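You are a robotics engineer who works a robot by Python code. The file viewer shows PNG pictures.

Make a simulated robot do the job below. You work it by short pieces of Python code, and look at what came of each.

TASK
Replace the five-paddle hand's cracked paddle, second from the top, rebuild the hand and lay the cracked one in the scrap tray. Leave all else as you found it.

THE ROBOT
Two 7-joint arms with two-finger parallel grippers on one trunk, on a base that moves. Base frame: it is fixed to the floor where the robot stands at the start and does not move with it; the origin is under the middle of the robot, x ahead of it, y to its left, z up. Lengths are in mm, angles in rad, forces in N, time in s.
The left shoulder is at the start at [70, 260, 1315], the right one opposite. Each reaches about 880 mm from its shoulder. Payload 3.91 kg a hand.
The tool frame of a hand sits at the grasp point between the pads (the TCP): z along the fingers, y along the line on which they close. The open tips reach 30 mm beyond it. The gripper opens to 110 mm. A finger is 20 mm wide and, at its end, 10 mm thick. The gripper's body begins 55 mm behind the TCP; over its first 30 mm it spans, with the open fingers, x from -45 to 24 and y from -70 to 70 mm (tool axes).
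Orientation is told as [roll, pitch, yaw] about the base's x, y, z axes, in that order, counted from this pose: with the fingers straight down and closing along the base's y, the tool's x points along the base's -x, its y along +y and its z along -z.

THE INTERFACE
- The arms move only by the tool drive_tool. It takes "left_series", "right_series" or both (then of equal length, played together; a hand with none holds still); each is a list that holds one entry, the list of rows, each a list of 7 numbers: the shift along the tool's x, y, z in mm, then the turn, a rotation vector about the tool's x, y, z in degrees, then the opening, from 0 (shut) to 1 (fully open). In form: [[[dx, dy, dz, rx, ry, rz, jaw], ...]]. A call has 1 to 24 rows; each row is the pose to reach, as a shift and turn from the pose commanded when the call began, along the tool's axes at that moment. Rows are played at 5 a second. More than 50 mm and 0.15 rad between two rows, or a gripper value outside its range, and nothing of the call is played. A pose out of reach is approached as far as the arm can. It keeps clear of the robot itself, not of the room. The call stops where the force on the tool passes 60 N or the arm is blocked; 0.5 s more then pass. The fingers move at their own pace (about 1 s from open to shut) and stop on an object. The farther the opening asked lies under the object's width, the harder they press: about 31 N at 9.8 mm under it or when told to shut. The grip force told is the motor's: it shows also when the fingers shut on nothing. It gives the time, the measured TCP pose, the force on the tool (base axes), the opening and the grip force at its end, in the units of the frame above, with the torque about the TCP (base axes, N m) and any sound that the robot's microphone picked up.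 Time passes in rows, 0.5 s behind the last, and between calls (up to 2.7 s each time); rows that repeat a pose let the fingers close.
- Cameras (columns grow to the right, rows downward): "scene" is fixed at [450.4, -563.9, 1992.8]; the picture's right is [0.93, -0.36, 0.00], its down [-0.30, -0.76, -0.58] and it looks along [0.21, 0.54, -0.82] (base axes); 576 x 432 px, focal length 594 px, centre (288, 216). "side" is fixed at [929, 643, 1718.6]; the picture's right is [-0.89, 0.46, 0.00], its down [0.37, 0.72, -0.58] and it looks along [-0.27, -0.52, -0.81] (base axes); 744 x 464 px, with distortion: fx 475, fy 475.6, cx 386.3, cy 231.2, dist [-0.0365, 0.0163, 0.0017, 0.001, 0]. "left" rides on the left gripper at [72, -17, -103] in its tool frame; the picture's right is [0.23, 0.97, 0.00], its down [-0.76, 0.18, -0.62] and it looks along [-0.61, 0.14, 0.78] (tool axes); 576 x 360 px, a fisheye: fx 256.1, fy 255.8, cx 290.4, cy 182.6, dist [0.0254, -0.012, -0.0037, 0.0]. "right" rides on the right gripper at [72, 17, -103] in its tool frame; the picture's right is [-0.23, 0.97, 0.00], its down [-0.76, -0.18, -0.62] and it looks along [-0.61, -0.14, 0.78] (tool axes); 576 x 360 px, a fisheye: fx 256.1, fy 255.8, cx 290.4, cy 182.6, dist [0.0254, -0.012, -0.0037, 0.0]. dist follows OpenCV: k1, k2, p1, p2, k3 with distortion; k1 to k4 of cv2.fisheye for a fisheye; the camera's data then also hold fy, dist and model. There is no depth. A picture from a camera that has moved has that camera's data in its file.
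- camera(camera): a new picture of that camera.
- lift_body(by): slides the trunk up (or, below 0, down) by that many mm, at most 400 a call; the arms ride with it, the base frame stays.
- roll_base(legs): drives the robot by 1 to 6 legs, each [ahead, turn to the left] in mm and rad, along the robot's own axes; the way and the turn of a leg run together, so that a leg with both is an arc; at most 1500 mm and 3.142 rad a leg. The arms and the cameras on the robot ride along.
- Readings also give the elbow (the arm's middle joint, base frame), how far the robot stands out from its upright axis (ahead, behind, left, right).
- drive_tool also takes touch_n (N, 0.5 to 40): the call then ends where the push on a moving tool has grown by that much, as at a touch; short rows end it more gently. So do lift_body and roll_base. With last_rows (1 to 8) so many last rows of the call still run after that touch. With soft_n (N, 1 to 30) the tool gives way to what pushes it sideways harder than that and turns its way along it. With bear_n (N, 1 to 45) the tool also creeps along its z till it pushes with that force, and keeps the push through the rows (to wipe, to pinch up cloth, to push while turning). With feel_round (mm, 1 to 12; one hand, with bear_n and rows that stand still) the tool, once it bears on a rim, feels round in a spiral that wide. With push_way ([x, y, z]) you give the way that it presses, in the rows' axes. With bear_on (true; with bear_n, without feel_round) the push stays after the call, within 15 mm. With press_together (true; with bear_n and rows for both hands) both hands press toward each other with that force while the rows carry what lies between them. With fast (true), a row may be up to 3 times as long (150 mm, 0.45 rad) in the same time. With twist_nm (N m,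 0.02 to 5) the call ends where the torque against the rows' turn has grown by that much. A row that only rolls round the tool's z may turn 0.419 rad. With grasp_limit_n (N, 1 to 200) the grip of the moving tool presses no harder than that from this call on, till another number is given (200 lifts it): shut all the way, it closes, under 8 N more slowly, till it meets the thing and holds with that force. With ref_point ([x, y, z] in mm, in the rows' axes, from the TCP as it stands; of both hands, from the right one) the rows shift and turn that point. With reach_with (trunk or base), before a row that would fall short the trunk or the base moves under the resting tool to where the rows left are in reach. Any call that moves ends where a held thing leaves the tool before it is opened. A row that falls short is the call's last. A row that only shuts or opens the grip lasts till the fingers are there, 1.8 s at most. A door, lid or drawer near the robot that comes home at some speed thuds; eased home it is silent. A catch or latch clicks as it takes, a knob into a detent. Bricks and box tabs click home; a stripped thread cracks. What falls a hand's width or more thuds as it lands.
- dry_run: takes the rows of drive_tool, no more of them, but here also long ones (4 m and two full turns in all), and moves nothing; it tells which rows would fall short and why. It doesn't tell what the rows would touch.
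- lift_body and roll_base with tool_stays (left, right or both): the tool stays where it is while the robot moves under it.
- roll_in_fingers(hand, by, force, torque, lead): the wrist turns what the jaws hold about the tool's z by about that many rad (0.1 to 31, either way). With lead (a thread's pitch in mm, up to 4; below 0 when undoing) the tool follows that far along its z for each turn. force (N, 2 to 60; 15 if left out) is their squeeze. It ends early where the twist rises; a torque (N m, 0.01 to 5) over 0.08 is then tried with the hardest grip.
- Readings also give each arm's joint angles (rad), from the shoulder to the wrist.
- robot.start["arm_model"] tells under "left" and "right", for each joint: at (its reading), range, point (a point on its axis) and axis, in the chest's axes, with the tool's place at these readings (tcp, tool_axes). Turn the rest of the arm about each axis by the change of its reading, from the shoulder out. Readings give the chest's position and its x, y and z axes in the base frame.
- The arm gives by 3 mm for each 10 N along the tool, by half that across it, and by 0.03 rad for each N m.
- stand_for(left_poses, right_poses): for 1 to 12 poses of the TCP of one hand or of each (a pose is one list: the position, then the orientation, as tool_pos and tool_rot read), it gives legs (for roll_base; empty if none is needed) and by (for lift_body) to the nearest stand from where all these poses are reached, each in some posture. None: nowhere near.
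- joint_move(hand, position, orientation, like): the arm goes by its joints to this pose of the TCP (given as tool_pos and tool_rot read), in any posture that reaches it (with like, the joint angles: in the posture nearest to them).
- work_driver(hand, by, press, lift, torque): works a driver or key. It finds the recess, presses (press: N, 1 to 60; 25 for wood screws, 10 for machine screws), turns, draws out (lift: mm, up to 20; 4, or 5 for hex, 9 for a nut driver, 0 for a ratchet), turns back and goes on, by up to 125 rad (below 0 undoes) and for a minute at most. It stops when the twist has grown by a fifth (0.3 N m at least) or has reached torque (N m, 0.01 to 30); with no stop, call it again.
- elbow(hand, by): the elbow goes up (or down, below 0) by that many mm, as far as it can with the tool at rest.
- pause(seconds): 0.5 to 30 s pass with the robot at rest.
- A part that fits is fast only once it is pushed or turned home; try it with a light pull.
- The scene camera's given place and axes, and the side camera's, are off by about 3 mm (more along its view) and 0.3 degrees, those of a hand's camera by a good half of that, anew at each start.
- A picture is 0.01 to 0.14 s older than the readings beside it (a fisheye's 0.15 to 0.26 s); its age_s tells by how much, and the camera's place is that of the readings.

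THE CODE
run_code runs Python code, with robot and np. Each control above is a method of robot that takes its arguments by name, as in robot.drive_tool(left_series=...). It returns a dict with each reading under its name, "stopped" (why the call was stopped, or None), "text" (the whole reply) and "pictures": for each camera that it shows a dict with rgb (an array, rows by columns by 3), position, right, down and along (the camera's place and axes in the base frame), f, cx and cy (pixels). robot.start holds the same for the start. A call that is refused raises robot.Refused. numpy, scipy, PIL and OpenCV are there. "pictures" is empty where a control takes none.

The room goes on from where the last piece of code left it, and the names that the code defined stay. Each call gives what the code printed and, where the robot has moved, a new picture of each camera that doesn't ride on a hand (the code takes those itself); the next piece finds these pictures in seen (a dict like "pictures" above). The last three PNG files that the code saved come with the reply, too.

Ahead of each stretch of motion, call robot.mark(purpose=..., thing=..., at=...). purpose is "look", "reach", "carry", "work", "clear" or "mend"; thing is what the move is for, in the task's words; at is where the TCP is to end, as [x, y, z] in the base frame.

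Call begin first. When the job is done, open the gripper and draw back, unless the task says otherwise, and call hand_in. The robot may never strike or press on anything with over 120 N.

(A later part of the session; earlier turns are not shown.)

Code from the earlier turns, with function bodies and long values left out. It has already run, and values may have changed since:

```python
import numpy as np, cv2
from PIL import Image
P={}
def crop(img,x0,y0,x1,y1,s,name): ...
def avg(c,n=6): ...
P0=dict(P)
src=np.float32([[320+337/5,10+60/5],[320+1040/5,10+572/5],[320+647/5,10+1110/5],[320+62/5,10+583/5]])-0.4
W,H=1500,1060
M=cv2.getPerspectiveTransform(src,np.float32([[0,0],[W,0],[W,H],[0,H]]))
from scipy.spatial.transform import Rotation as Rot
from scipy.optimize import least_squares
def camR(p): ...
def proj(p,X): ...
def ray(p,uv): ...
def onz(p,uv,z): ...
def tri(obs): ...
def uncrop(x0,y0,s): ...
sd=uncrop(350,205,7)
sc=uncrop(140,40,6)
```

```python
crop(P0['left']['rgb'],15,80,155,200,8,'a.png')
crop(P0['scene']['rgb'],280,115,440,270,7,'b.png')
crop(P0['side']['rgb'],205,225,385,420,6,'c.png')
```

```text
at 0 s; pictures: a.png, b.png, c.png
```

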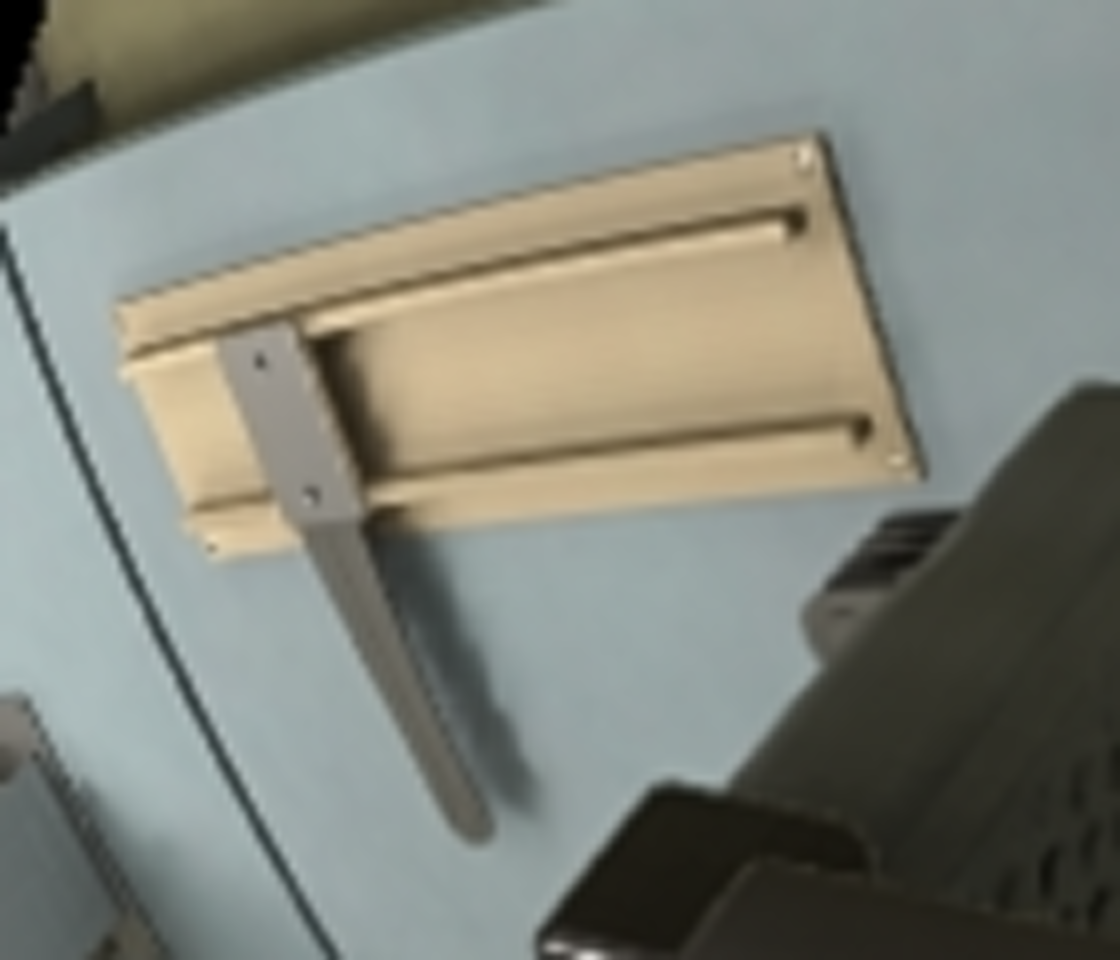

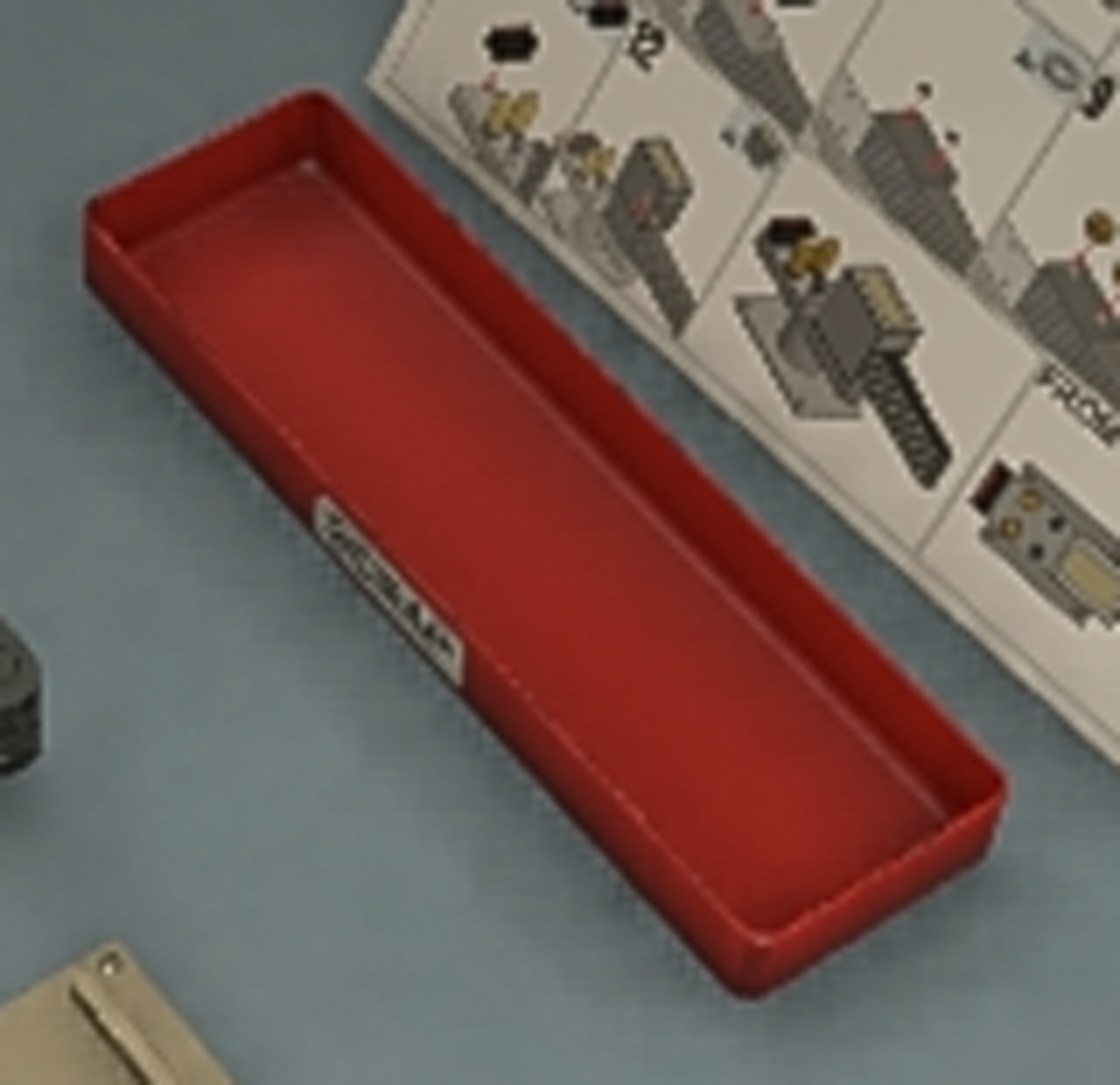

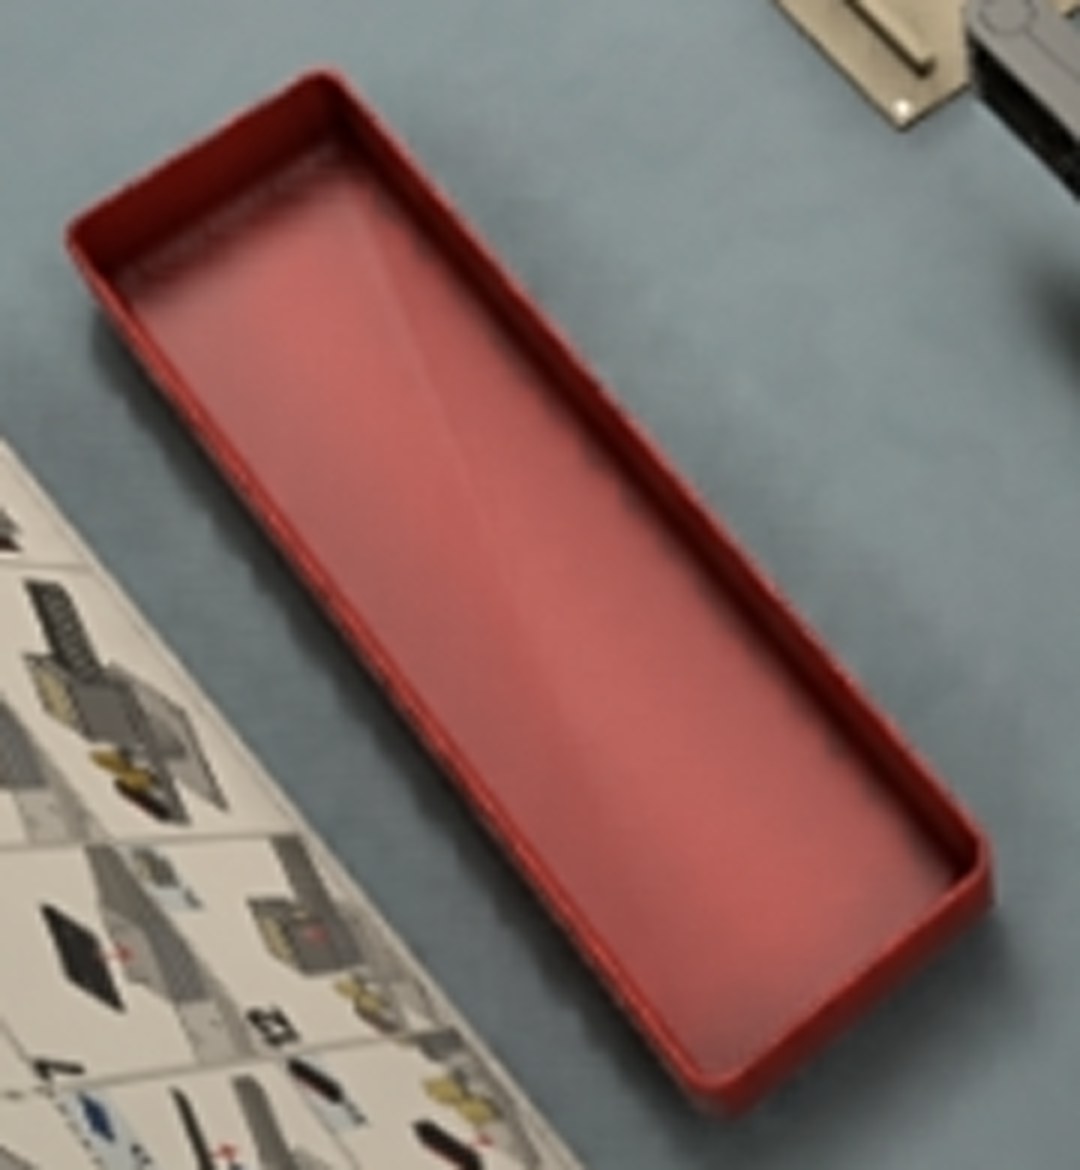

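```python
sdA=uncrop(350,205,7); scA=uncrop(140,40,6); lA=uncrop(160,60,5); sdB=uncrop(230,120,7); scB=uncrop(245,240,6)
rA=uncrop(370,20,7); rB=uncrop(180,90,7); sdC=uncrop(410,335,5); lB=uncrop(15,80,8); scC=uncrop(280,115,7); sdD=uncrop(205,225,6)
L={
'cov_ff':dict(side=sdA(372,428),scene=scA(718,718)),
'cov_fn':dict(side=sdA(535,305),scene=scA(587,790),right=rA(537,825)),
'cov_bn':dict(side=sdA(772,523),scene=scA(462,637),left=lA(260,460),right=rA(822,718)),
'cov_bf':dict(side=sdA(608,660),scene=scA(588,575),left=lA(288,610),right=rA(820,905)),
'tri_tip':dict(side=sdA(589,553),scene=scA(589,630),left=lA(208,572),right=rA(757,880)),
'tri_f':dict(side=sdA(623,465),scene=scA(550,678),left=lA(160,512),right=rA(716,815)),
'tri_b':dict(side=sdA(693,528),scene=scA(514,637),left=lA(233,511),right=rA(797,785)),
'ptip':dict(side=sdA(160,152),scene=scA(835,1018),right=rA(70,1008)),
'yel_n':dict(side=sdA(897,785),scene=scA(418,592),left=lA(471,425),right=rA(915,617)),
'yel_f':dict(side=sdA(797,872),scene=scA(497,555),left=lA(477,518),right=rA(912,730)),
'blu_n':dict(side=sdA(783,712),left=lA(366,405),right=rA(775,625)),
'blu_f':dict(side=sdA(680,795),left=lA(378,491)),
'bs_nr':dict(scene=scA(541,958),left=lA(220,268),right=rA(411,532)),
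'bs_nl':dict(left=lA(532,257),right=rA(745,412)),
'bd_nr':dict(side=sdC(669,87),left=lA(786,98),right=rA(946,157)),
'bd_nl':dict(side=sdC(1228,603),left=lA(1367,146)),
'bd_fr':dict(scene=scA(819,349),left=lA(746,779),right=rA(957,1011)),
'bd_fl':dict(scene=scA(548,67),right=rA(1309,835)),
'h1':dict(side=sdC(688,247),left=lA(892,212),right=rA(1046,260)),
'h2':dict(side=sdC(812,367),left=lA(1032,218),right=rA(1143,232)),
'h3':dict(side=sdC(943,492),left=lA(1164,228)),
'h4':dict(side=sdC(1082,625),left=lA(1287,239)),
'h5':dict(scene=scA(655,319),left=lA(868,709),right=rA(1067,865)),
'h6':dict(scene=scA(721,288),left=lA(861,761),right=rA(1060,936)),
'peg1':dict(side=sdC(574,343),left=lA(869,363)),
'peg2':dict(side=sdC(685,457),left=lA(990,365)),
'pad1_nr':dict(side=sdC(470,419),scene=scA(414,472),left=lA(842,464),right=rA(1050,570)),
'pad1_fr':dict(side=sdC(418,468),scene=scA(460,449),left=lA(838,516),right=rA(1050,627)),
'pad1_nl':dict(side=sdC(589,545),scene=scA(347,399),left=lA(970,464),right=rA(1140,530)),
'pad1_fl':dict(side=sdC(539,596),scene=scA(394,377),left=lA(966,517)),
'pad2_nr':dict(side=sdC(328,562),scene=scA(548,407),left=lA(828,597),right=rA(1044,737)),
'pad2_fr':dict(side=sdC(273,616),scene=scA(594,384),right=rA(1044,790)),
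'rk_nl':dict(side=sdB(1108,700),scene=scB(90,203),right=rB(1025,138),left=lB(805,157)),
'rk_fl':dict(side=sdB(877,861),scene=scB(303,76),right=rB(1140,398),left=lB(897,460)),
'rk_nr':dict(side=sdB(477,104),scene=scB(714,1029)),
'rk_fr':dict(side=sdB(262,222),scene=scB(942,862),right=rB(192,790),left=lB(211,546)),
'np_h1':dict(side=sdB(588,256),scene=scB(567,698),right=rB(299,568),left=lB(262,361)),
'np_h2':dict(side=sdB(467,324),scene=scB(688,616),right=rB(385,682),left=lB(311,495)),
'np_tip':dict(side=sdB(126,523),scene=scB(998,408)),
'np_c1':dict(side=sdB(658,281),scene=scB(498,657),right=rB(343,508),left=lB(290,321)),
'np_c2':dict(side=sdB(577,204),scene=scB(586,775),right=rB(226,563),left=lB(214,340)),
'np_c3':dict(side=sdB(404,301),scene=scB(765,657)),
'np_c4':dict(side=sdB(482,381),scene=scB(672,543),right=rB(470,683)),
'rail_nl':dict(side=sdB(1068,692),scene=scB(130,175),right=rB(1037,207),left=lB(787,227)),
'rail_fl':dict(side=sdB(908,803),scene=scB(281,89),right=rB(1122,388),left=lB(850,433)),
'rail_nr':dict(side=sdB(443,102),scene=scB(746,980)),
'rail_fr':dict(side=sdB(291,185),scene=scB(905,862)),
'tr_nr':dict(side=sdD(322,70),scene=scC(760,942)),
'tr_fr':dict(side=sdD(70,235),scene=scC(1006,785)),
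'tr_nl':dict(side=sdD(985,860),scene=scC(88,212)),
'tr_fl':dict(side=sdD(712,1092),scene=scC(312,91)),
}
def adj(p,d):
    q=dict(p); R=camR(p); R2=Rot.from_rotvec(d[3:]).as_matrix()@R
    q['right'],q['down'],q['along']=R2; q['position']=p['position']+R.T@d[:3]; return q
cams=['scene','side','left','right']; names=list(L)
X0=np.array([tri([(P0[c],uv) for c,uv in L[n].items()])[0] for n in names])
sig={'scene':[2,2,4]+[.004]*3,'side':[2,2,4]+[.004]*3,'left':[1.2,1.2,2]+[.003]*3,'right':[1.2,1.2,2]+[.003]*3}
def res(x):
    D=x[:24].reshape(4,6); X=x[24:].reshape(-1,3); out=[]
    for i,c in enumerate(cams):
        q=adj(P0[c],D[i]*sig[c]); idx=[k for k,n in enumerate(names) if c in L[n]]
        out.append(((proj(q,X[idx])-np.array([L[names[k]][c] for k in idx]))/0.3).ravel())
    out.append(x[:24]); return np.concatenate(out)
s=least_squares(res,np.r_[np.zeros(24),X0.ravel()],loss='soft_l1')
D={c:s.x[:24].reshape(4,6)[i]*sig[c] for i,c in enumerate(cams)}
print(s.x[:24].reshape(4,6), np.sqrt(np.mean(s.fun**2))*.3)
LM={n:s.x[24:].reshape(-1,3)[k] for k,n in enumerate(names)}
for n in names: print(n,LM[n],[np.round(proj(adj(P0[c],D[c]),LM[n])[0]-uv,1).tolist() for c,uv in L[n].items()])
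```

```text
[[-0.41  0.15 -0.1   0.23  0.08 -0.19]
 [-0.21 -0.17  1.21 -0.3   0.4   0.35]
 [ 0.63  0.45  0.21 -0.98 -0.25  0.84]
 [-0.39  0.03  0.06  0.57 -0.55 -0.37]] 0.23914136375159728
cov_ff [701.33 262.11 995.39] [[-0.2, 0.0], [-0.4, -0.0]]
cov_fn [645.95 248.74 995.32] [[-0.2, 0.0], [-0.4, -0.6], [-0.2, -0.1]]
cov_bn [626.07 332.68 995.92] [[0.1, 0.2], [0.2, 0.3], [-0.4, 0.5], [0.3, -0.9]]
cov_bf [681.95 345.73 996.17] [[-0.3, -0.2], [0.9, -0.1], [0.1, -0.1], [0.7, -0.9]]
tri_tip [671.14 318.76 997.43] [[-0.1, -0.3], [-0.0, -0.1], [0.4, 0.0], [-0.1, -0.0]]
tri_f [650.46 301.48 997.14] [[0.1, -0.1], [0.1, -0.1], [0.1, -0.1], [-0.1, 0.2]]
tri_b [644.55 325.71 997.88] [[0.3, 0.1], [0.2, -0.3], [-0.1, -0.1], [-0.2, -0.0]]
ptip [700.73 139.42 963.67] [[0.1, 0.1], [-0.3, 0.3], [0.0, 0.9]]
yel_n [622.82 394.51 959.42] [[0.3, 0.2], [-0.1, 0.4], [-0.3, 0.9], [-0.0, -0.0]]
yel_f [657.82 402.13 959.4 ] [[-0.1, 0.1], [-0.1, 0.4], [-0.1, 0.3], [0.3, -0.2]]
blu_n [630.8  357.39 941.86] [[-0.1, -0.1], [0.1, -0.3], [0.1, 0.2]]
blu_f [666.18 365.11 941.28] [[0.0, 0.0], [-0.0, 0.0]]
bs_nr [628.43 280.62 860.93] [[0.0, -0.1], [0.0, -0.1], [-0.0, 0.0]]
bs_nl [600.29 403.05 859.96] [[0.0, -0.2], [0.0, 0.2]]
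bd_nr [515.67 480.13 865.19] [[0.1, 0.0], [-0.1, 0.1], [-0.1, -0.0]]
bd_nl [461.82 709.4  864.72] [[0.0, 0.0], [-0.1, 0.0]]
bd_fr [850.8  558.03 866.74] [[-0.0, 0.0], [0.0, 0.3], [-0.1, -0.2]]
bd_fl [797.69 788.68 865.98] [[-0.0, -0.0], [-0.0, 0.0]]
h1 [547.77 531.16 866.14] [[-0.1, -0.0], [0.1, -0.0], [-0.0, 0.0]]
h2 [535.37 584.86 865.54] [[-0.1, -0.0], [0.1, 0.1], [-0.0, -0.1]]
h3 [522.99 638.23 865.93] [[0.0, 0.0], [-0.0, 0.0]]
h4 [510.47 691.76 866.08] [[0.1, 0.0], [-0.1, 0.0]]
h5 [788.04 601.87 868.17] [[0.1, 0.0], [-0.0, -0.2], [0.1, 0.1]]
h6 [822.86 610.42 868.16] [[0.0, -0.1], [-0.0, -0.1], [0.0, 0.1]]
peg1 [607.85 540.43 874.33] [[-0.2, -0.1], [0.3, -0.0]]
peg2 [596.74 588.6  872.96] [[-0.1, -0.1], [0.2, -0.0]]
pad1_nr [655.7  544.21 874.06] [[-0.8, -0.0], [-0.5, -0.1], [0.1, 0.1], [-0.0, -0.2]]
pad1_fr [679.51 549.9  874.32] [[-0.1, 0.0], [-0.1, -0.2], [0.0, -0.5], [-0.1, 0.5]]
pad1_nl [642.67 596.47 873.77] [[0.1, 0.0], [0.3, 0.2], [-0.1, 0.0], [0.6, -0.1]]
pad1_fl [666.98 601.91 875.58] [[0.3, 0.1], [0.5, -0.3], [-0.9, -0.2]]
pad2_nr [723.27 560.29 873.88] [[-0.5, -0.1], [-0.2, 0.0], [0.4, 0.0], [0.1, -0.1]]
pad2_fr [747.32 566.5  873.84] [[0.2, 0.0], [0.0, 0.0], [-0.3, 0.3]]
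rk_nl [627.13  66.18 854.85] [[0.6, -0.0], [0.1, 0.2], [0.0, 0.1], [0.1, 0.1]]
rk_fl [720.39  88.16 854.67] [[0.4, -0.2], [0.3, 0.4], [0.2, 0.6], [0.3, -0.1]]
rk_nr [ 710.14 -289.16  855.9 ] [[0.0, -0.0], [0.0, -0.0]]
rk_fr [ 802.89 -266.9   857.01] [[-0.4, -0.0], [0.1, -0.3], [-0.1, -0.4], [-0.1, -0.6]]
np_h1 [ 707.68 -178.07  874.67] [[0.1, 0.0], [0.1, 0.1], [0.2, -0.2], [-0.3, 0.1]]
np_h2 [ 757.31 -166.76  875.63] [[0.1, -0.2], [0.3, -0.0], [0.3, -0.2], [-0.1, -0.1]]
np_tip [ 890.09 -135.49  874.41] [[-0.0, -0.0], [-0.0, 0.0]]
np_c1 [ 690.93 -156.3   873.97] [[-0.1, 0.1], [-0.5, 0.2], [0.2, 0.2], [-0.1, 0.1]]
np_c2 [ 702.07 -203.65  873.8 ] [[-0.0, 0.4], [-0.3, -0.0], [-0.5, 0.5], [0.1, 0.0]]
np_c3 [ 774.1  -188.44  874.47] [[-0.5, 0.0], [-0.3, 0.0]]
np_c4 [ 763.28 -139.99  875.13] [[-0.4, -0.0], [-0.0, -0.3], [-0.2, -0.5]]
rail_nl [642.75  65.58 867.16] [[0.0, 0.2], [0.0, 0.0], [0.0, -0.0], [-0.2, 0.0]]
rail_fl [706.56  80.56 866.7 ] [[-0.0, -0.0], [-0.5, -0.0], [-0.5, 0.1], [0.3, 0.2]]
rail_nr [ 723.59 -282.03  868.57] [[0.2, -0.0], [0.2, -0.0]]
rail_fr [ 787.87 -266.31  869.04] [[0.2, 0.0], [0.1, -0.0]]
tr_nr [905.33   2.18 890.  ] [[0.3, 0.0], [0.3, -0.0]]
tr_fr [1005.03   27.37  889.38] [[-0.2, -0.0], [-0.2, 0.0]]
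tr_nl [821.71 365.01 888.28] [[0.1, -0.0], [0.1, 0.0]]
tr_fl [919.94 390.12 888.31] [[0.2, -0.0], [0.3, -0.0]]
at 0 s; pictures: none, as the robot has not moved
```

```python
C0={c:adj(P0[c],D[c]) for c in cams}
for a,b in [('bd_nr','bd_fr'),('bd_nl','bd_fl'),('rk_nl','rk_fl'),('np_h1','np_tip')]:
    d=LM[b]-LM[a]; print(a,b,np.degrees(np.arctan2(d[1],d[0])))
for a,b in [('bd_nr','bd_nl'),('h1','h4'),('rk_nr','rk_nl'),('bs_nr','bs_nl'),('cov_fn','cov_bn'),('ptip','tri_tip')]:
    d=LM[b]-LM[a]; print(a,b,np.degrees(np.arctan2(d[1],d[0]))-90)
TH=np.radians(13.15)
RW=Rot.from_euler('z',TH).as_matrix()
def W(u,v,z): return RW@np.array([u,v,z],float)
def U(X): return np.array(X,float)@RW
for n in names: print(n,U(LM[n]))
print('edge',[U(onz(C0['scene'],uv,850)) for uv in [(245,240+370/6),(245+530/6,425)]],[U(onz(C0['side'],uv,850)) for uv in [sdB(565,0),sdB(1260,620),sdC(705,0),sdC(1350,580)]])
# top view
def ortho(p,z,u0,u1,v0,v1,s):
    us=np.arange(u1,u0,-1/s); vs=np.arange(v1,v0,-1/s)
    UU,VV=np.meshgrid(us,vs,indexing='ij')
    X=np.stack([UU.ravel(),VV.ravel(),np.full(UU.size,z)],1)@RW.T
    uv=proj(p,X).astype(np.float32).reshape(len(us),len(vs),2)
    return cv2.remap(p['rgb'],uv[...,0],uv[...,1],cv2.INTER_CUBIC)
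def grid(im,u0,u1,v0,v1,s,step):
    im=im.copy()
    for u in np.arange(np.ceil(u0/step)*step,u1,step):
        y=int(round((u1-u)*s)); cv2.line(im,(0,y),(12,y),(255,255,0),1); cv2.putText(im,'%g'%u,(14,y+4),0,0.4,(255,255,0),1)
    for v in np.arange(np.ceil(v0/step)*step,v1,step):
        x=int(round((v1-v)*s)); cv2.line(im,(x,0),(x,12),(255,255,0),1); cv2.putText(im,'%g'%v,(x-12,24),0,0.4,(255,255,0),1)
    return im
a=(-400,1300,-900,1000,0.6)
Image.fromarray(grid(ortho(C0['left'],0,*a),*a,100)).save('a.png')
Image.fromarray(grid(ortho(C0['scene'],0,*a),*a,100)).save('b.png')
a=(500,1250,-550,800,1)
Image.fromarray(grid(ortho(C0['scene'],866,*a),*a,50)).save('c.png')
```

```text
bd_nr bd_fr 13.08622897615244
bd_nl bd_fl 13.280883252364557
rk_nl rk_fl 13.265883153197574
np_h1 np_tip 13.138699913385144
bd_nr bd_nl 13.217374999970716
h1 h4 13.075544773043518
rk_nr rk_nl 13.14840182924165
bs_nr bs_nl 12.944164594188734
cov_fn cov_bn 13.327205812680688
ptip tri_tip 9.368677632192302
cov_ff [742.57  95.68 995.39]
cov_fn [685.6   95.26 995.32]
cov_bn [685.34 181.53 995.92]
cov_bf [742.73 181.52 996.17]
tri_tip [726.06 157.72 997.43]
tri_f [701.99 145.6  997.14]
tri_b [701.75 170.53 997.88]
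ptip [714.07 -23.65 963.67]
yel_n [696.24 242.47 959.42]
yel_f [732.05 241.93 959.4 ]
blu_n [695.57 204.51 941.86]
blu_f [731.78 203.98 941.28]
bs_nr [675.79 130.29 860.93]
bs_nl [676.24 255.91 859.96]
bd_nr [611.37 350.22 865.19]
bd_nl [611.1  585.73 864.72]
bd_fr [955.44 349.84 866.74]
bd_fl [956.2  586.52 865.98]
h1 [654.25 392.61 866.14]
h2 [654.39 447.73 865.54]
h3 [654.47 502.51 865.93]
h4 [654.46 557.49 866.08]
h5 [904.31 406.81 868.17]
h6 [940.15 407.21 868.16]
peg1 [714.86 387.98 874.33]
peg2 [715.   437.41 872.96]
pad1_nr [762.32 380.76 874.06]
pad1_fr [786.8  380.89 874.32]
pad1_nl [761.52 434.62 873.77]
pad1_fl [786.43 434.39 875.58]
pad2_nr [831.77 381.06 873.88]
pad2_fr [856.6  381.63 873.84]
rk_nl [625.74 -78.23 854.85]
rk_fl [721.55 -78.04 854.67]
rk_nr [ 625.73 -443.14  855.9 ]
rk_fr [ 721.11 -442.56  857.01]
np_h1 [ 648.61 -334.4   874.67]
np_h2 [ 699.51 -334.67  875.63]
np_tip [ 835.93 -334.43  874.41]
np_c1 [ 637.26 -309.39  873.97]
np_c2 [ 637.33 -358.03  873.8 ]
np_c3 [ 710.93 -359.61  874.47]
np_c4 [ 711.41 -309.97  875.13]
rail_nl [640.82 -82.36 867.16]
rail_fl [706.36 -82.29 866.7 ]
rail_nr [ 640.45 -439.25  868.57]
rail_fr [ 706.63 -438.57  869.04]
tr_nr [ 882.09 -203.84  890.  ]
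tr_fr [ 984.9  -201.99  889.38]
tr_nl [883.21 168.5  888.28]
tr_fl [984.57 170.6  888.31]
edge [array([ 563.8 , -115.96,  850.  ]), array([ 563.88, -430.21,  850.  ])] [array([ 564.27, -475.18,  850.  ]), array([564.58, -74.32, 850.  ]), array([565.11, 335.59, 850.  ]), array([565.44, 612.06, 850.  ])]
at 0 s; pictures: a.png, b.png, c.png
```

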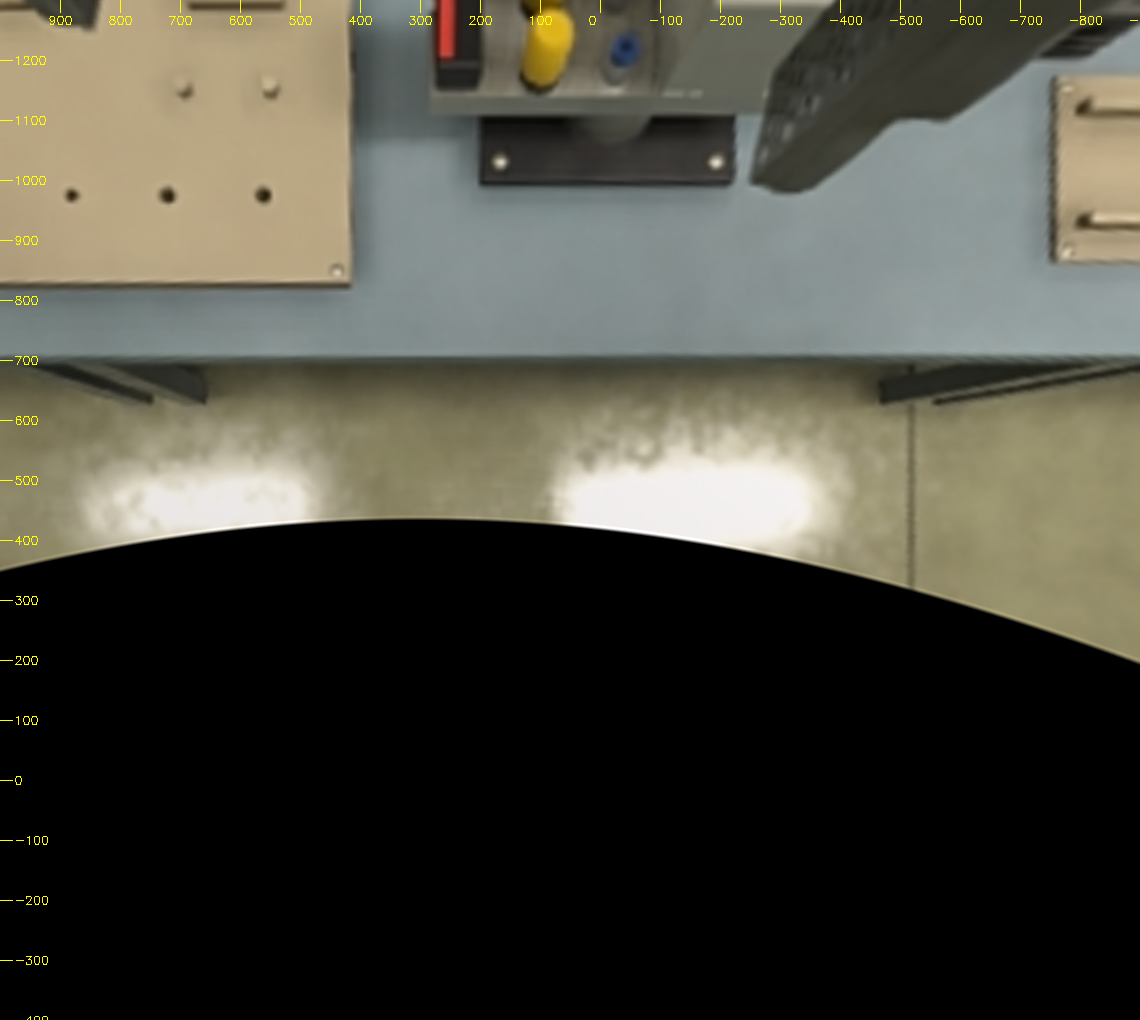

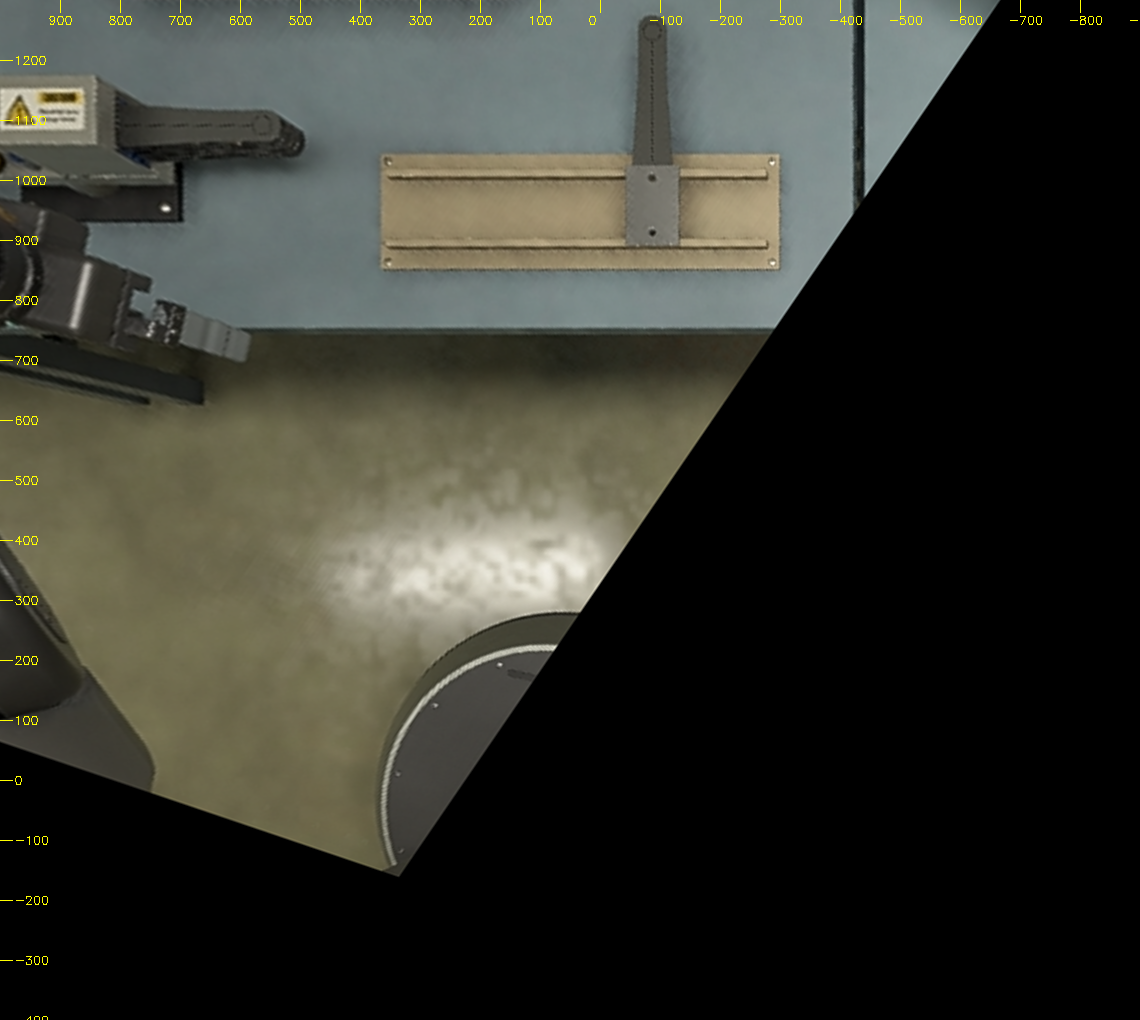

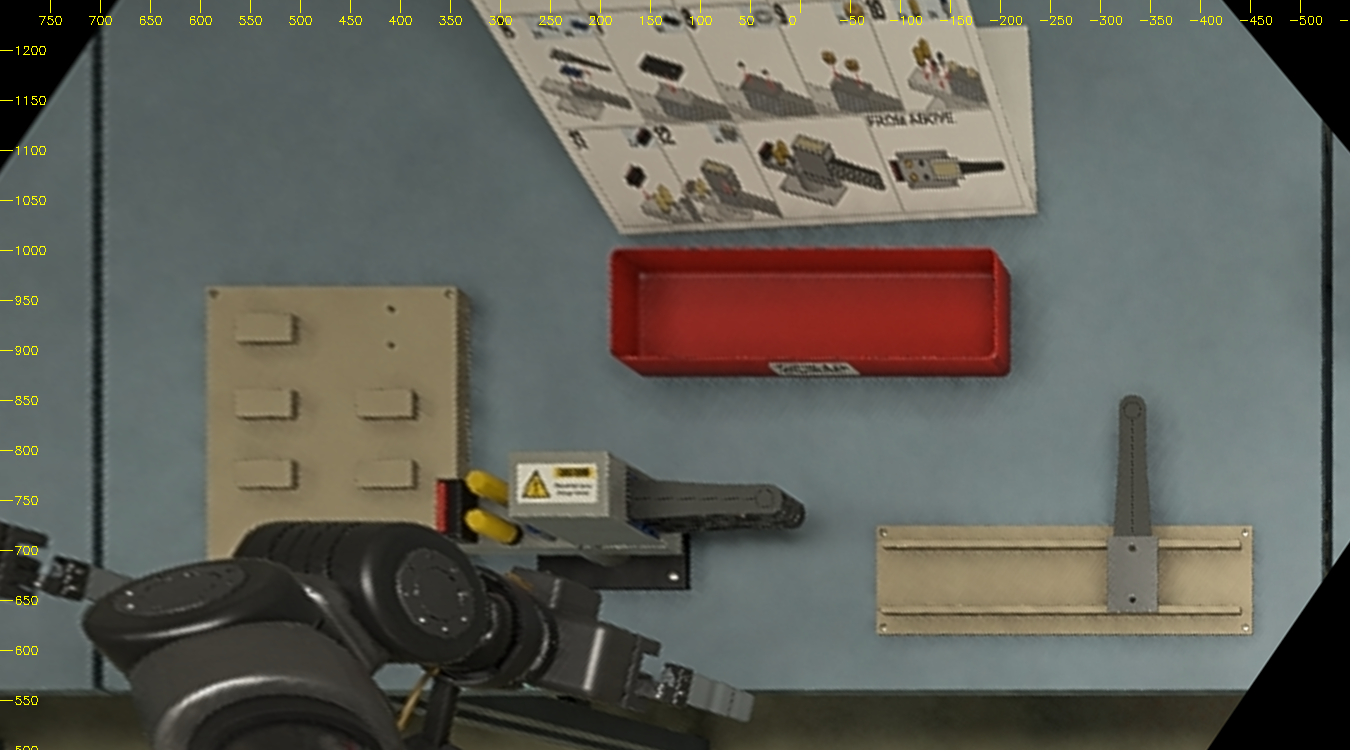

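```python
AM=robot.start['arm_model']
R0=np.diag([-1.,1,-1])
def Rtool(rot): return Rot.from_euler('xyz',rot).as_matrix()@R0
def fk(h,q,allp=False):
    m=AM[h]; R=np.eye(3); t=np.zeros(3); pts=[]
    for i in range(7):
        a=np.array(m['axis'][i]); a=a/np.linalg.norm(a); p=np.array(m['point'][i]); pts.append(R@p+t)
        Ri=Rot.from_rotvec(a*(q[i]-m['at'][i])).as_matrix()
        t=t+R@(p-Ri@p); R=R@Ri
    T=R@np.array(m['tcp'])+t; Rt=R@np.array(m['tool_axes']).T
    return (T,Rt,pts) if allp else (T,Rt)
def ik(h,X,yaw,stand,q0=None):
    bx,by,hd,cz=stand; Rb=Rot.from_euler('z',hd).as_matrix()
    Xc=Rb.T@(X-np.array([bx,by,cz])); Rc=Rb.T@Rtool([0,0,yaw]); m=AM[h]; rg=np.array(m['range'])
    q0=np.array(m['at']) if q0 is None else np.array(q0)
    def f(q):
        T,R=fk(h,q); return np.r_[T-Xc,300*Rot.from_matrix(R@Rc.T).as_rotvec(),0.5*(q-q0)[:6]]
    s=least_squares(f,np.clip(q0,rg[:,0]+.06,rg[:,1]-.06),bounds=(rg[:,0]+.05,rg[:,1]-.05))
    return s.x,np.linalg.norm(s.fun[:6])
YS=TH-np.pi/2
poses=[('left',W(714,113,1000),YS),('left',W(714,138,1100),YS),('left',W(715,437,904),YS),('left',W(844,408,904),YS),('left',W(655,500,970),YS),
('right',W(714,138,985),YS),('right',W(714,138,1060),YS),('right',W(674,-334,899),TH),('right',W(674,-200,899),TH),('right',W(934,20,885),YS),('right',W(934,20,960),YS)]
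for st in [(*W(250,30,0)[:2],TH,1315),(*W(250,30,0)[:2],TH,1215),(*W(270,0,0)[:2],TH+.1,1215),(*W(270,0,0)[:2],TH+.1,1150)]:
    print(st)
    for h,X,y in poses:
        q,e=ik(h,X,y,st); print(' ',h,U(X),q,round(e,1))
print(robot.stand_for(left_poses=[[*X,0,0,y] for h,X,y in poses if h=='left'],right_poses=[[*X,0,0,y] for h,X,y in poses if h=='right']))
```

```text
(np.float64(236.61941620380313), np.float64(86.08862802583963), np.float64(0.22951079663725435), 1315)
  left [ 714.  113. 1000.] [-1.1   2.52  0.89  2.23 -0.77  0.03  1.51] 158.0
  left [ 714.  138. 1100.] [-1.1   2.52  1.16  2.21 -1.03  0.19  1.59] 105.3
  left [715. 437. 904.] [-1.1   2.52  0.12  1.93 -0.34  0.03  1.03] 48.4
  left [844. 408. 904.] [-1.1   2.52  0.3   1.72 -0.43  0.19  1.  ] 108.9
  left [655. 500. 970.] [-1.02  2.18  0.32  1.99 -0.75 -0.    0.83] 0.0
  right [714. 138. 985.] [ 1.71 -0.35 -2.06  1.32 -1.07  0.26 -1.44] 0.0
  right [ 714.  138. 1060.] [ 1.95 -0.35 -2.1   1.43 -0.96  0.44 -1.32] 0.0
  right [ 674. -334.  899.] [ 1.73  0.48 -2.52  2.22 -0.97 -0.46 -2.95] 106.7
  right [ 674. -200.  899.] [ 1.75  0.24 -2.52  2.09 -0.77 -0.28 -2.95] 46.6
  right [934.  20. 885.] [ 1.37 -0.35 -2.52  0.35 -0.88  0.67 -2.07] 36.8
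  right [934.  20. 960.] [ 1.52 -0.35 -2.52  0.43 -0.95  0.77 -2.06] 23.0
(np.float64(236.61941620380313), np.float64(86.08862802583963), np.float64(0.22951079663725435), 1215)
  left [ 714.  113. 1000.] [-1.1   2.52  1.17  2.22 -1.01  0.19  1.61] 123.6
  left [ 714.  138. 1100.] [-1.1   2.52  1.47  2.16 -1.29  0.37  1.61] 91.9
  left [715. 437. 904.] [-1.04  2.39  0.44  1.94 -0.75  0.12  1.01] 0.0
  left [844. 408. 904.] [-1.1   2.52  0.51  1.62 -0.71  0.31  0.95] 45.2
  left [655. 500. 970.] [-0.69  2.17  0.29  2.08 -0.94  0.17  0.86] 0.0
  right [714. 138. 985.] [ 2.02 -0.35 -2.11  1.45 -0.91  0.5  -1.29] 0.0
  right [ 714.  138. 1060.] [ 2.24 -0.35 -2.16  1.48 -0.77  0.7  -1.21] 0.0
  right [ 674. -334.  899.] [ 1.73  0.76 -2.02  2.42 -1.42 -0.27 -2.95] 91.0
  right [ 674. -200.  899.] [ 2.02  0.28 -2.52  2.24 -0.73 -0.11 -2.95] 31.1
  right [934.  20. 885.] [ 1.57 -0.35 -2.52  0.45 -0.97  0.8  -2.06] 19.9
  right [934.  20. 960.] [ 1.71 -0.35 -2.52  0.51 -1.03  0.9  -2.06] 15.3
(np.float64(262.9200075830601), np.float64(61.42531735793958), np.float64(0.32951079663725436), 1215)
  left [ 714.  113. 1000.] [-1.1   2.52  1.19  2.25 -0.99  0.18  1.54] 132.7
  left [ 714.  138. 1100.] [-1.1   2.52  1.48  2.19 -1.27  0.37  1.55] 101.1
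  left [715. 437. 904.] [-1.07  2.45  0.47  1.88 -0.74  0.16  0.94] 0.0
  left [844. 408. 904.] [-1.1   2.52  0.57  1.64 -0.72  0.29  0.88] 65.0
  left [655. 500. 970.] [-0.76  2.24  0.34  2.01 -0.9   0.21  0.78] 0.0
  right [714. 138. 985.] [ 2.11 -0.35 -2.22  1.56 -0.72  0.51 -1.07] 0.0
  right [ 714.  138. 1060.] [ 2.28 -0.32 -2.17  1.57 -0.71  0.67 -1.07] 0.0
  right [ 674. -334.  899.] [ 1.69  0.87 -1.99  2.46 -1.42 -0.25 -2.95] 59.3
  right [ 674. -200.  899.] [ 1.56  0.66 -1.79  2.33 -1.42 -0.15 -2.95] 1.3
  right [934.  20. 885.] [ 1.65 -0.26 -2.52  0.68 -0.89  0.75 -1.86] 0.0
  right [934.  20. 960.] [ 1.82 -0.23 -2.52  0.83 -0.87  0.82 -1.8 ] 0.0
(np.float64(262.9200075830601), np.float64(61.42531735793958), np.float64(0.32951079663725436), 1150)
  left [ 714.  113. 1000.] [-1.1   2.52  1.38  2.23 -1.15  0.3   1.58] 121.3
  left [ 714.  138. 1100.] [-1.01  2.52  1.55  2.15 -1.33  0.5   1.55] 103.5
  left [715. 437. 904.] [-0.91  2.44  0.47  1.93 -0.83  0.26  0.95] 0.0
  left [844. 408. 904.] [-1.1   2.52  0.75  1.56 -0.96  0.36  0.81] 38.7
  left [655. 500. 970.] [-0.59  2.26  0.34  2.02 -1.    0.35  0.77] 0.0
  right [714. 138. 985.] [ 2.26 -0.32 -2.18  1.57 -0.71  0.65 -1.06] 0.0
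  right [ 714.  138. 1060.] [ 2.39 -0.29 -2.13  1.52 -0.74  0.81 -1.1 ] 0.0
  right [ 674. -334.  899.] [ 1.89  0.88 -1.98  2.46 -1.42 -0.01 -2.95] 58.7
  right [ 674. -200.  899.] [ 2.21  0.41 -2.52  2.39 -0.73 -0.   -2.93] 0.0
  right [934.  20. 885.] [ 1.8  -0.23 -2.52  0.82 -0.87  0.81 -1.8 ] 0.0
  right [934.  20. 960.] [ 1.94 -0.24 -2.52  0.84 -0.92  0.92 -1.82] 0.0
{'stopped': None, 'text': 'legs: [[0.0, 0.38], [403.9, 0.0], [0.0, -0.119]]\nby: 0.0', 'legs': [[0.0, 0.38], [403.9, 0.0], [0.0, -0.119]], 'by': 0.0, 'pictures': {}}
at 0 s; pictures: scene, side
```

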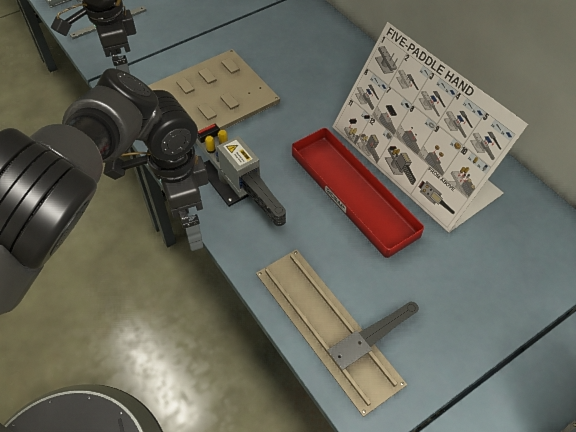

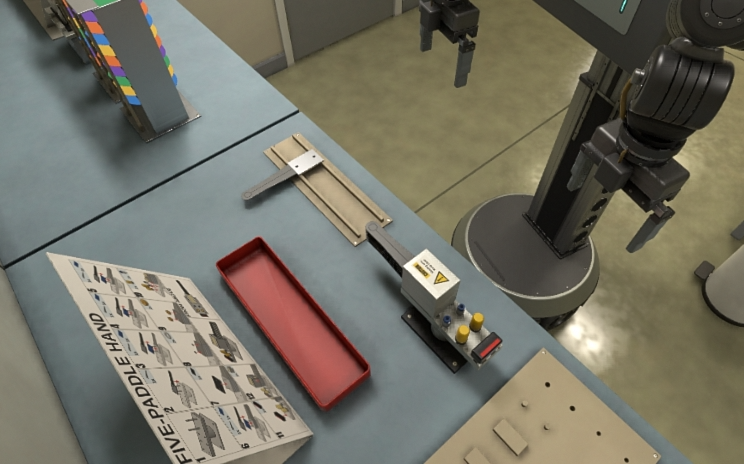

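```python
def rodr(a,t):
    K=np.array([[0,-a[2],a[1]],[a[2],0,-a[0]],[-a[1],a[0],0]]); return np.eye(3)+np.sin(t)*K+(1-np.cos(t))*K@K
AMn={h:dict(ax=np.array(AM[h]['axis'])/np.linalg.norm(AM[h]['axis'],axis=1)[:,None],pt=np.array(AM[h]['point']),at=np.array(AM[h]['at']),rg=np.array(AM[h]['range']),tcp=np.array(AM[h]['tcp']),Rt=Rot.from_matrix(np.array(AM[h]['tool_axes']).T).as_matrix()) for h in AM}
def fkJ(h,q):
    m=AMn[h]; R=np.eye(3); t=np.zeros(3); pts=[]; axs=[]
    for i in range(7):
        a=m['ax'][i]; p=m['pt'][i]; pts.append(R@p+t); axs.append(R@a)
        Ri=rodr(a,q[i]-m['at'][i]); t=t+R@(p-Ri@p); R=R@Ri
    T=R@m['tcp']+t; pts=np.array(pts); axs=np.array(axs)
    J=np.vstack([np.cross(axs,T-pts).T/300,axs.T]); return T,R@m['Rt'],J,pts
def margin(h,q):
    rg=AMn[h]['rg']; return np.minimum(q-rg[:,0],rg[:,1]-q)
def ik2(h,X,yaw,stand,q0,it=60,null=True):
    bx,by,hd,cz=stand; Rb=rodr([0,0,1],hd)
    Xc=Rb.T@(X-np.array([bx,by,cz])); Rc=Rb.T@Rtool([0,0,yaw]); rg=AMn[h]['rg']; q=np.array(q0,float)
    for k in range(it):
        T,R,J,pts=fkJ(h,q); e=np.r_[(Xc-T)/300,cv2.Rodrigues(Rc@R.T)[0].ravel()]
        Jp=J.T@np.linalg.inv(J@J.T+1e-3*np.eye(6)); dq=Jp@e
        if null and k<it-6:
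            g=np.exp(-(q-rg[:,0])/.25)-np.exp(-(rg[:,1]-q)/.25); dq+=(np.eye(7)-np.linalg.pinv(J)@J)@g*0.4
        n=np.abs(dq).max()
        if n>.4: dq*=.4/n
        q=np.clip(q+dq,rg[:,0],rg[:,1])
    return q,np.linalg.norm(e)*300,Rb@pts[3]+[bx,by,cz]
rng=np.random.default_rng(0)
def allik(h,X,yaw,st,n=14):
    out=[]; rg=AMn[h]['rg']
    for i in range(n):
        q,e,el=ik2(h,X,yaw,st,rng.uniform(rg[:,0],rg[:,1]))
        if e<1 and not any(np.abs(q-o[0]).max()<.3 for o in out): out.append((q,margin(h,q).min(),el))
    return sorted(out,key=lambda o:-o[1])
for st in [(*W(290,40,0)[:2],TH+.03,1315)]:
    print(st)
    for h,X,y in poses:
        print(h,U(X))
        for q,m,el in allik(h,X,y,st): print('    ',q,round(m,2),U(el))
```

```text
(np.float64(273.29551668433277), np.float64(104.92645310046254), np.float64(0.25951079663725435), 1315)
left [ 714.  113. 1000.]
     [ 1.79  0.08 -2.08  1.96 -1.04  0.03  1.81] 0.43 [ 725.03  316.04 1384.29]
left [ 714.  138. 1100.]
     [ 2.06  0.17 -2.05  2.08 -1.01  0.24  1.84] 0.43 [ 691.5   347.64 1478.79]
left [715. 437. 904.]
     [ 1.5   0.94 -2.03  1.88 -1.08 -0.19  0.87] 0.38 [ 587.74  597.74 1282.95]
     [ 1.63 -0.21  2.27  1.9   0.9  -0.14  1.5 ] 0.19 [ 728.9   256.28 1318.75]
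left [844. 408. 904.]
     [ 1.51  0.63 -2.05  1.37 -1.06  0.05  0.73] 0.4 [ 665.87  513.01 1282.75]
     [ 1.59 -0.23  2.22  1.4   0.94  0.12  1.91] 0.17 [ 728.03  250.7  1303.82]
     [ 0.49  0.13  0.06  1.49  0.2  -1.99 -1.9 ] 0.02 [553.48 357.83 998.22]
left [655. 500. 970.]
     [ 1.79 -0.02  2.2   2.11  0.92 -0.1   1.14] 0.36 [ 724.98  329.17 1380.58]
     [ 1.71  1.21 -2.08  2.09 -1.21 -0.14  0.81] 0.25 [ 499.21  651.78 1321.73]
     [-0.98  2.22  0.23  2.11 -0.67 -0.08  0.88] 0.17 [ 554.92  604.87 1420.73]
right [714. 138. 985.]
     [ 1.71 -0.28 -2.01  1.54 -1.1   0.15 -1.28] 0.12 [ 718.    -76.49 1351.23]
right [ 714.  138. 1060.]
     [ 1.91 -0.27 -1.98  1.63 -1.05  0.3  -1.21] 0.14 [ 704.58  -81.42 1424.13]
right [ 674. -334.  899.]
     [ 1.42  1.04 -2.    2.08 -1.11 -0.33  2.58] 0.36 [ 587.02 -524.84 1270.29]
     [ 1.65 -0.15  2.36  2.09  0.83 -0.29  2.94] 0.06 [ 744.55 -173.05 1321.79]
right [ 674. -200.  899.]
right [934.  20. 885.]
     [ 0.84 -0.25 -0.2   0.74 -0.38 -1.61  2.3 ] 0.15 [ 656.88 -110.63 1093.78]
     [ 1.36 -0.38  2.37  0.34  0.95  0.7  -0.25] 0.02 [ 710.43  -87.98 1216.56]
     [ 1.4  -0.31 -2.55  0.47 -0.87  0.69 -1.99] 0.02 [ 708.92  -74.71 1230.79]
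right [934.  20. 960.]
     [ 1.57 -0.23 -2.29  0.67 -1.07  0.54 -2.07] 0.17 [ 727.79  -99.62 1295.55]
     [ 0.83 -0.28 -0.24  0.99 -0.   -1.85  1.97] 0.12 [ 651.91  -98.62 1093.5 ]
at 0 s; pictures: none, as the robot has not moved
```

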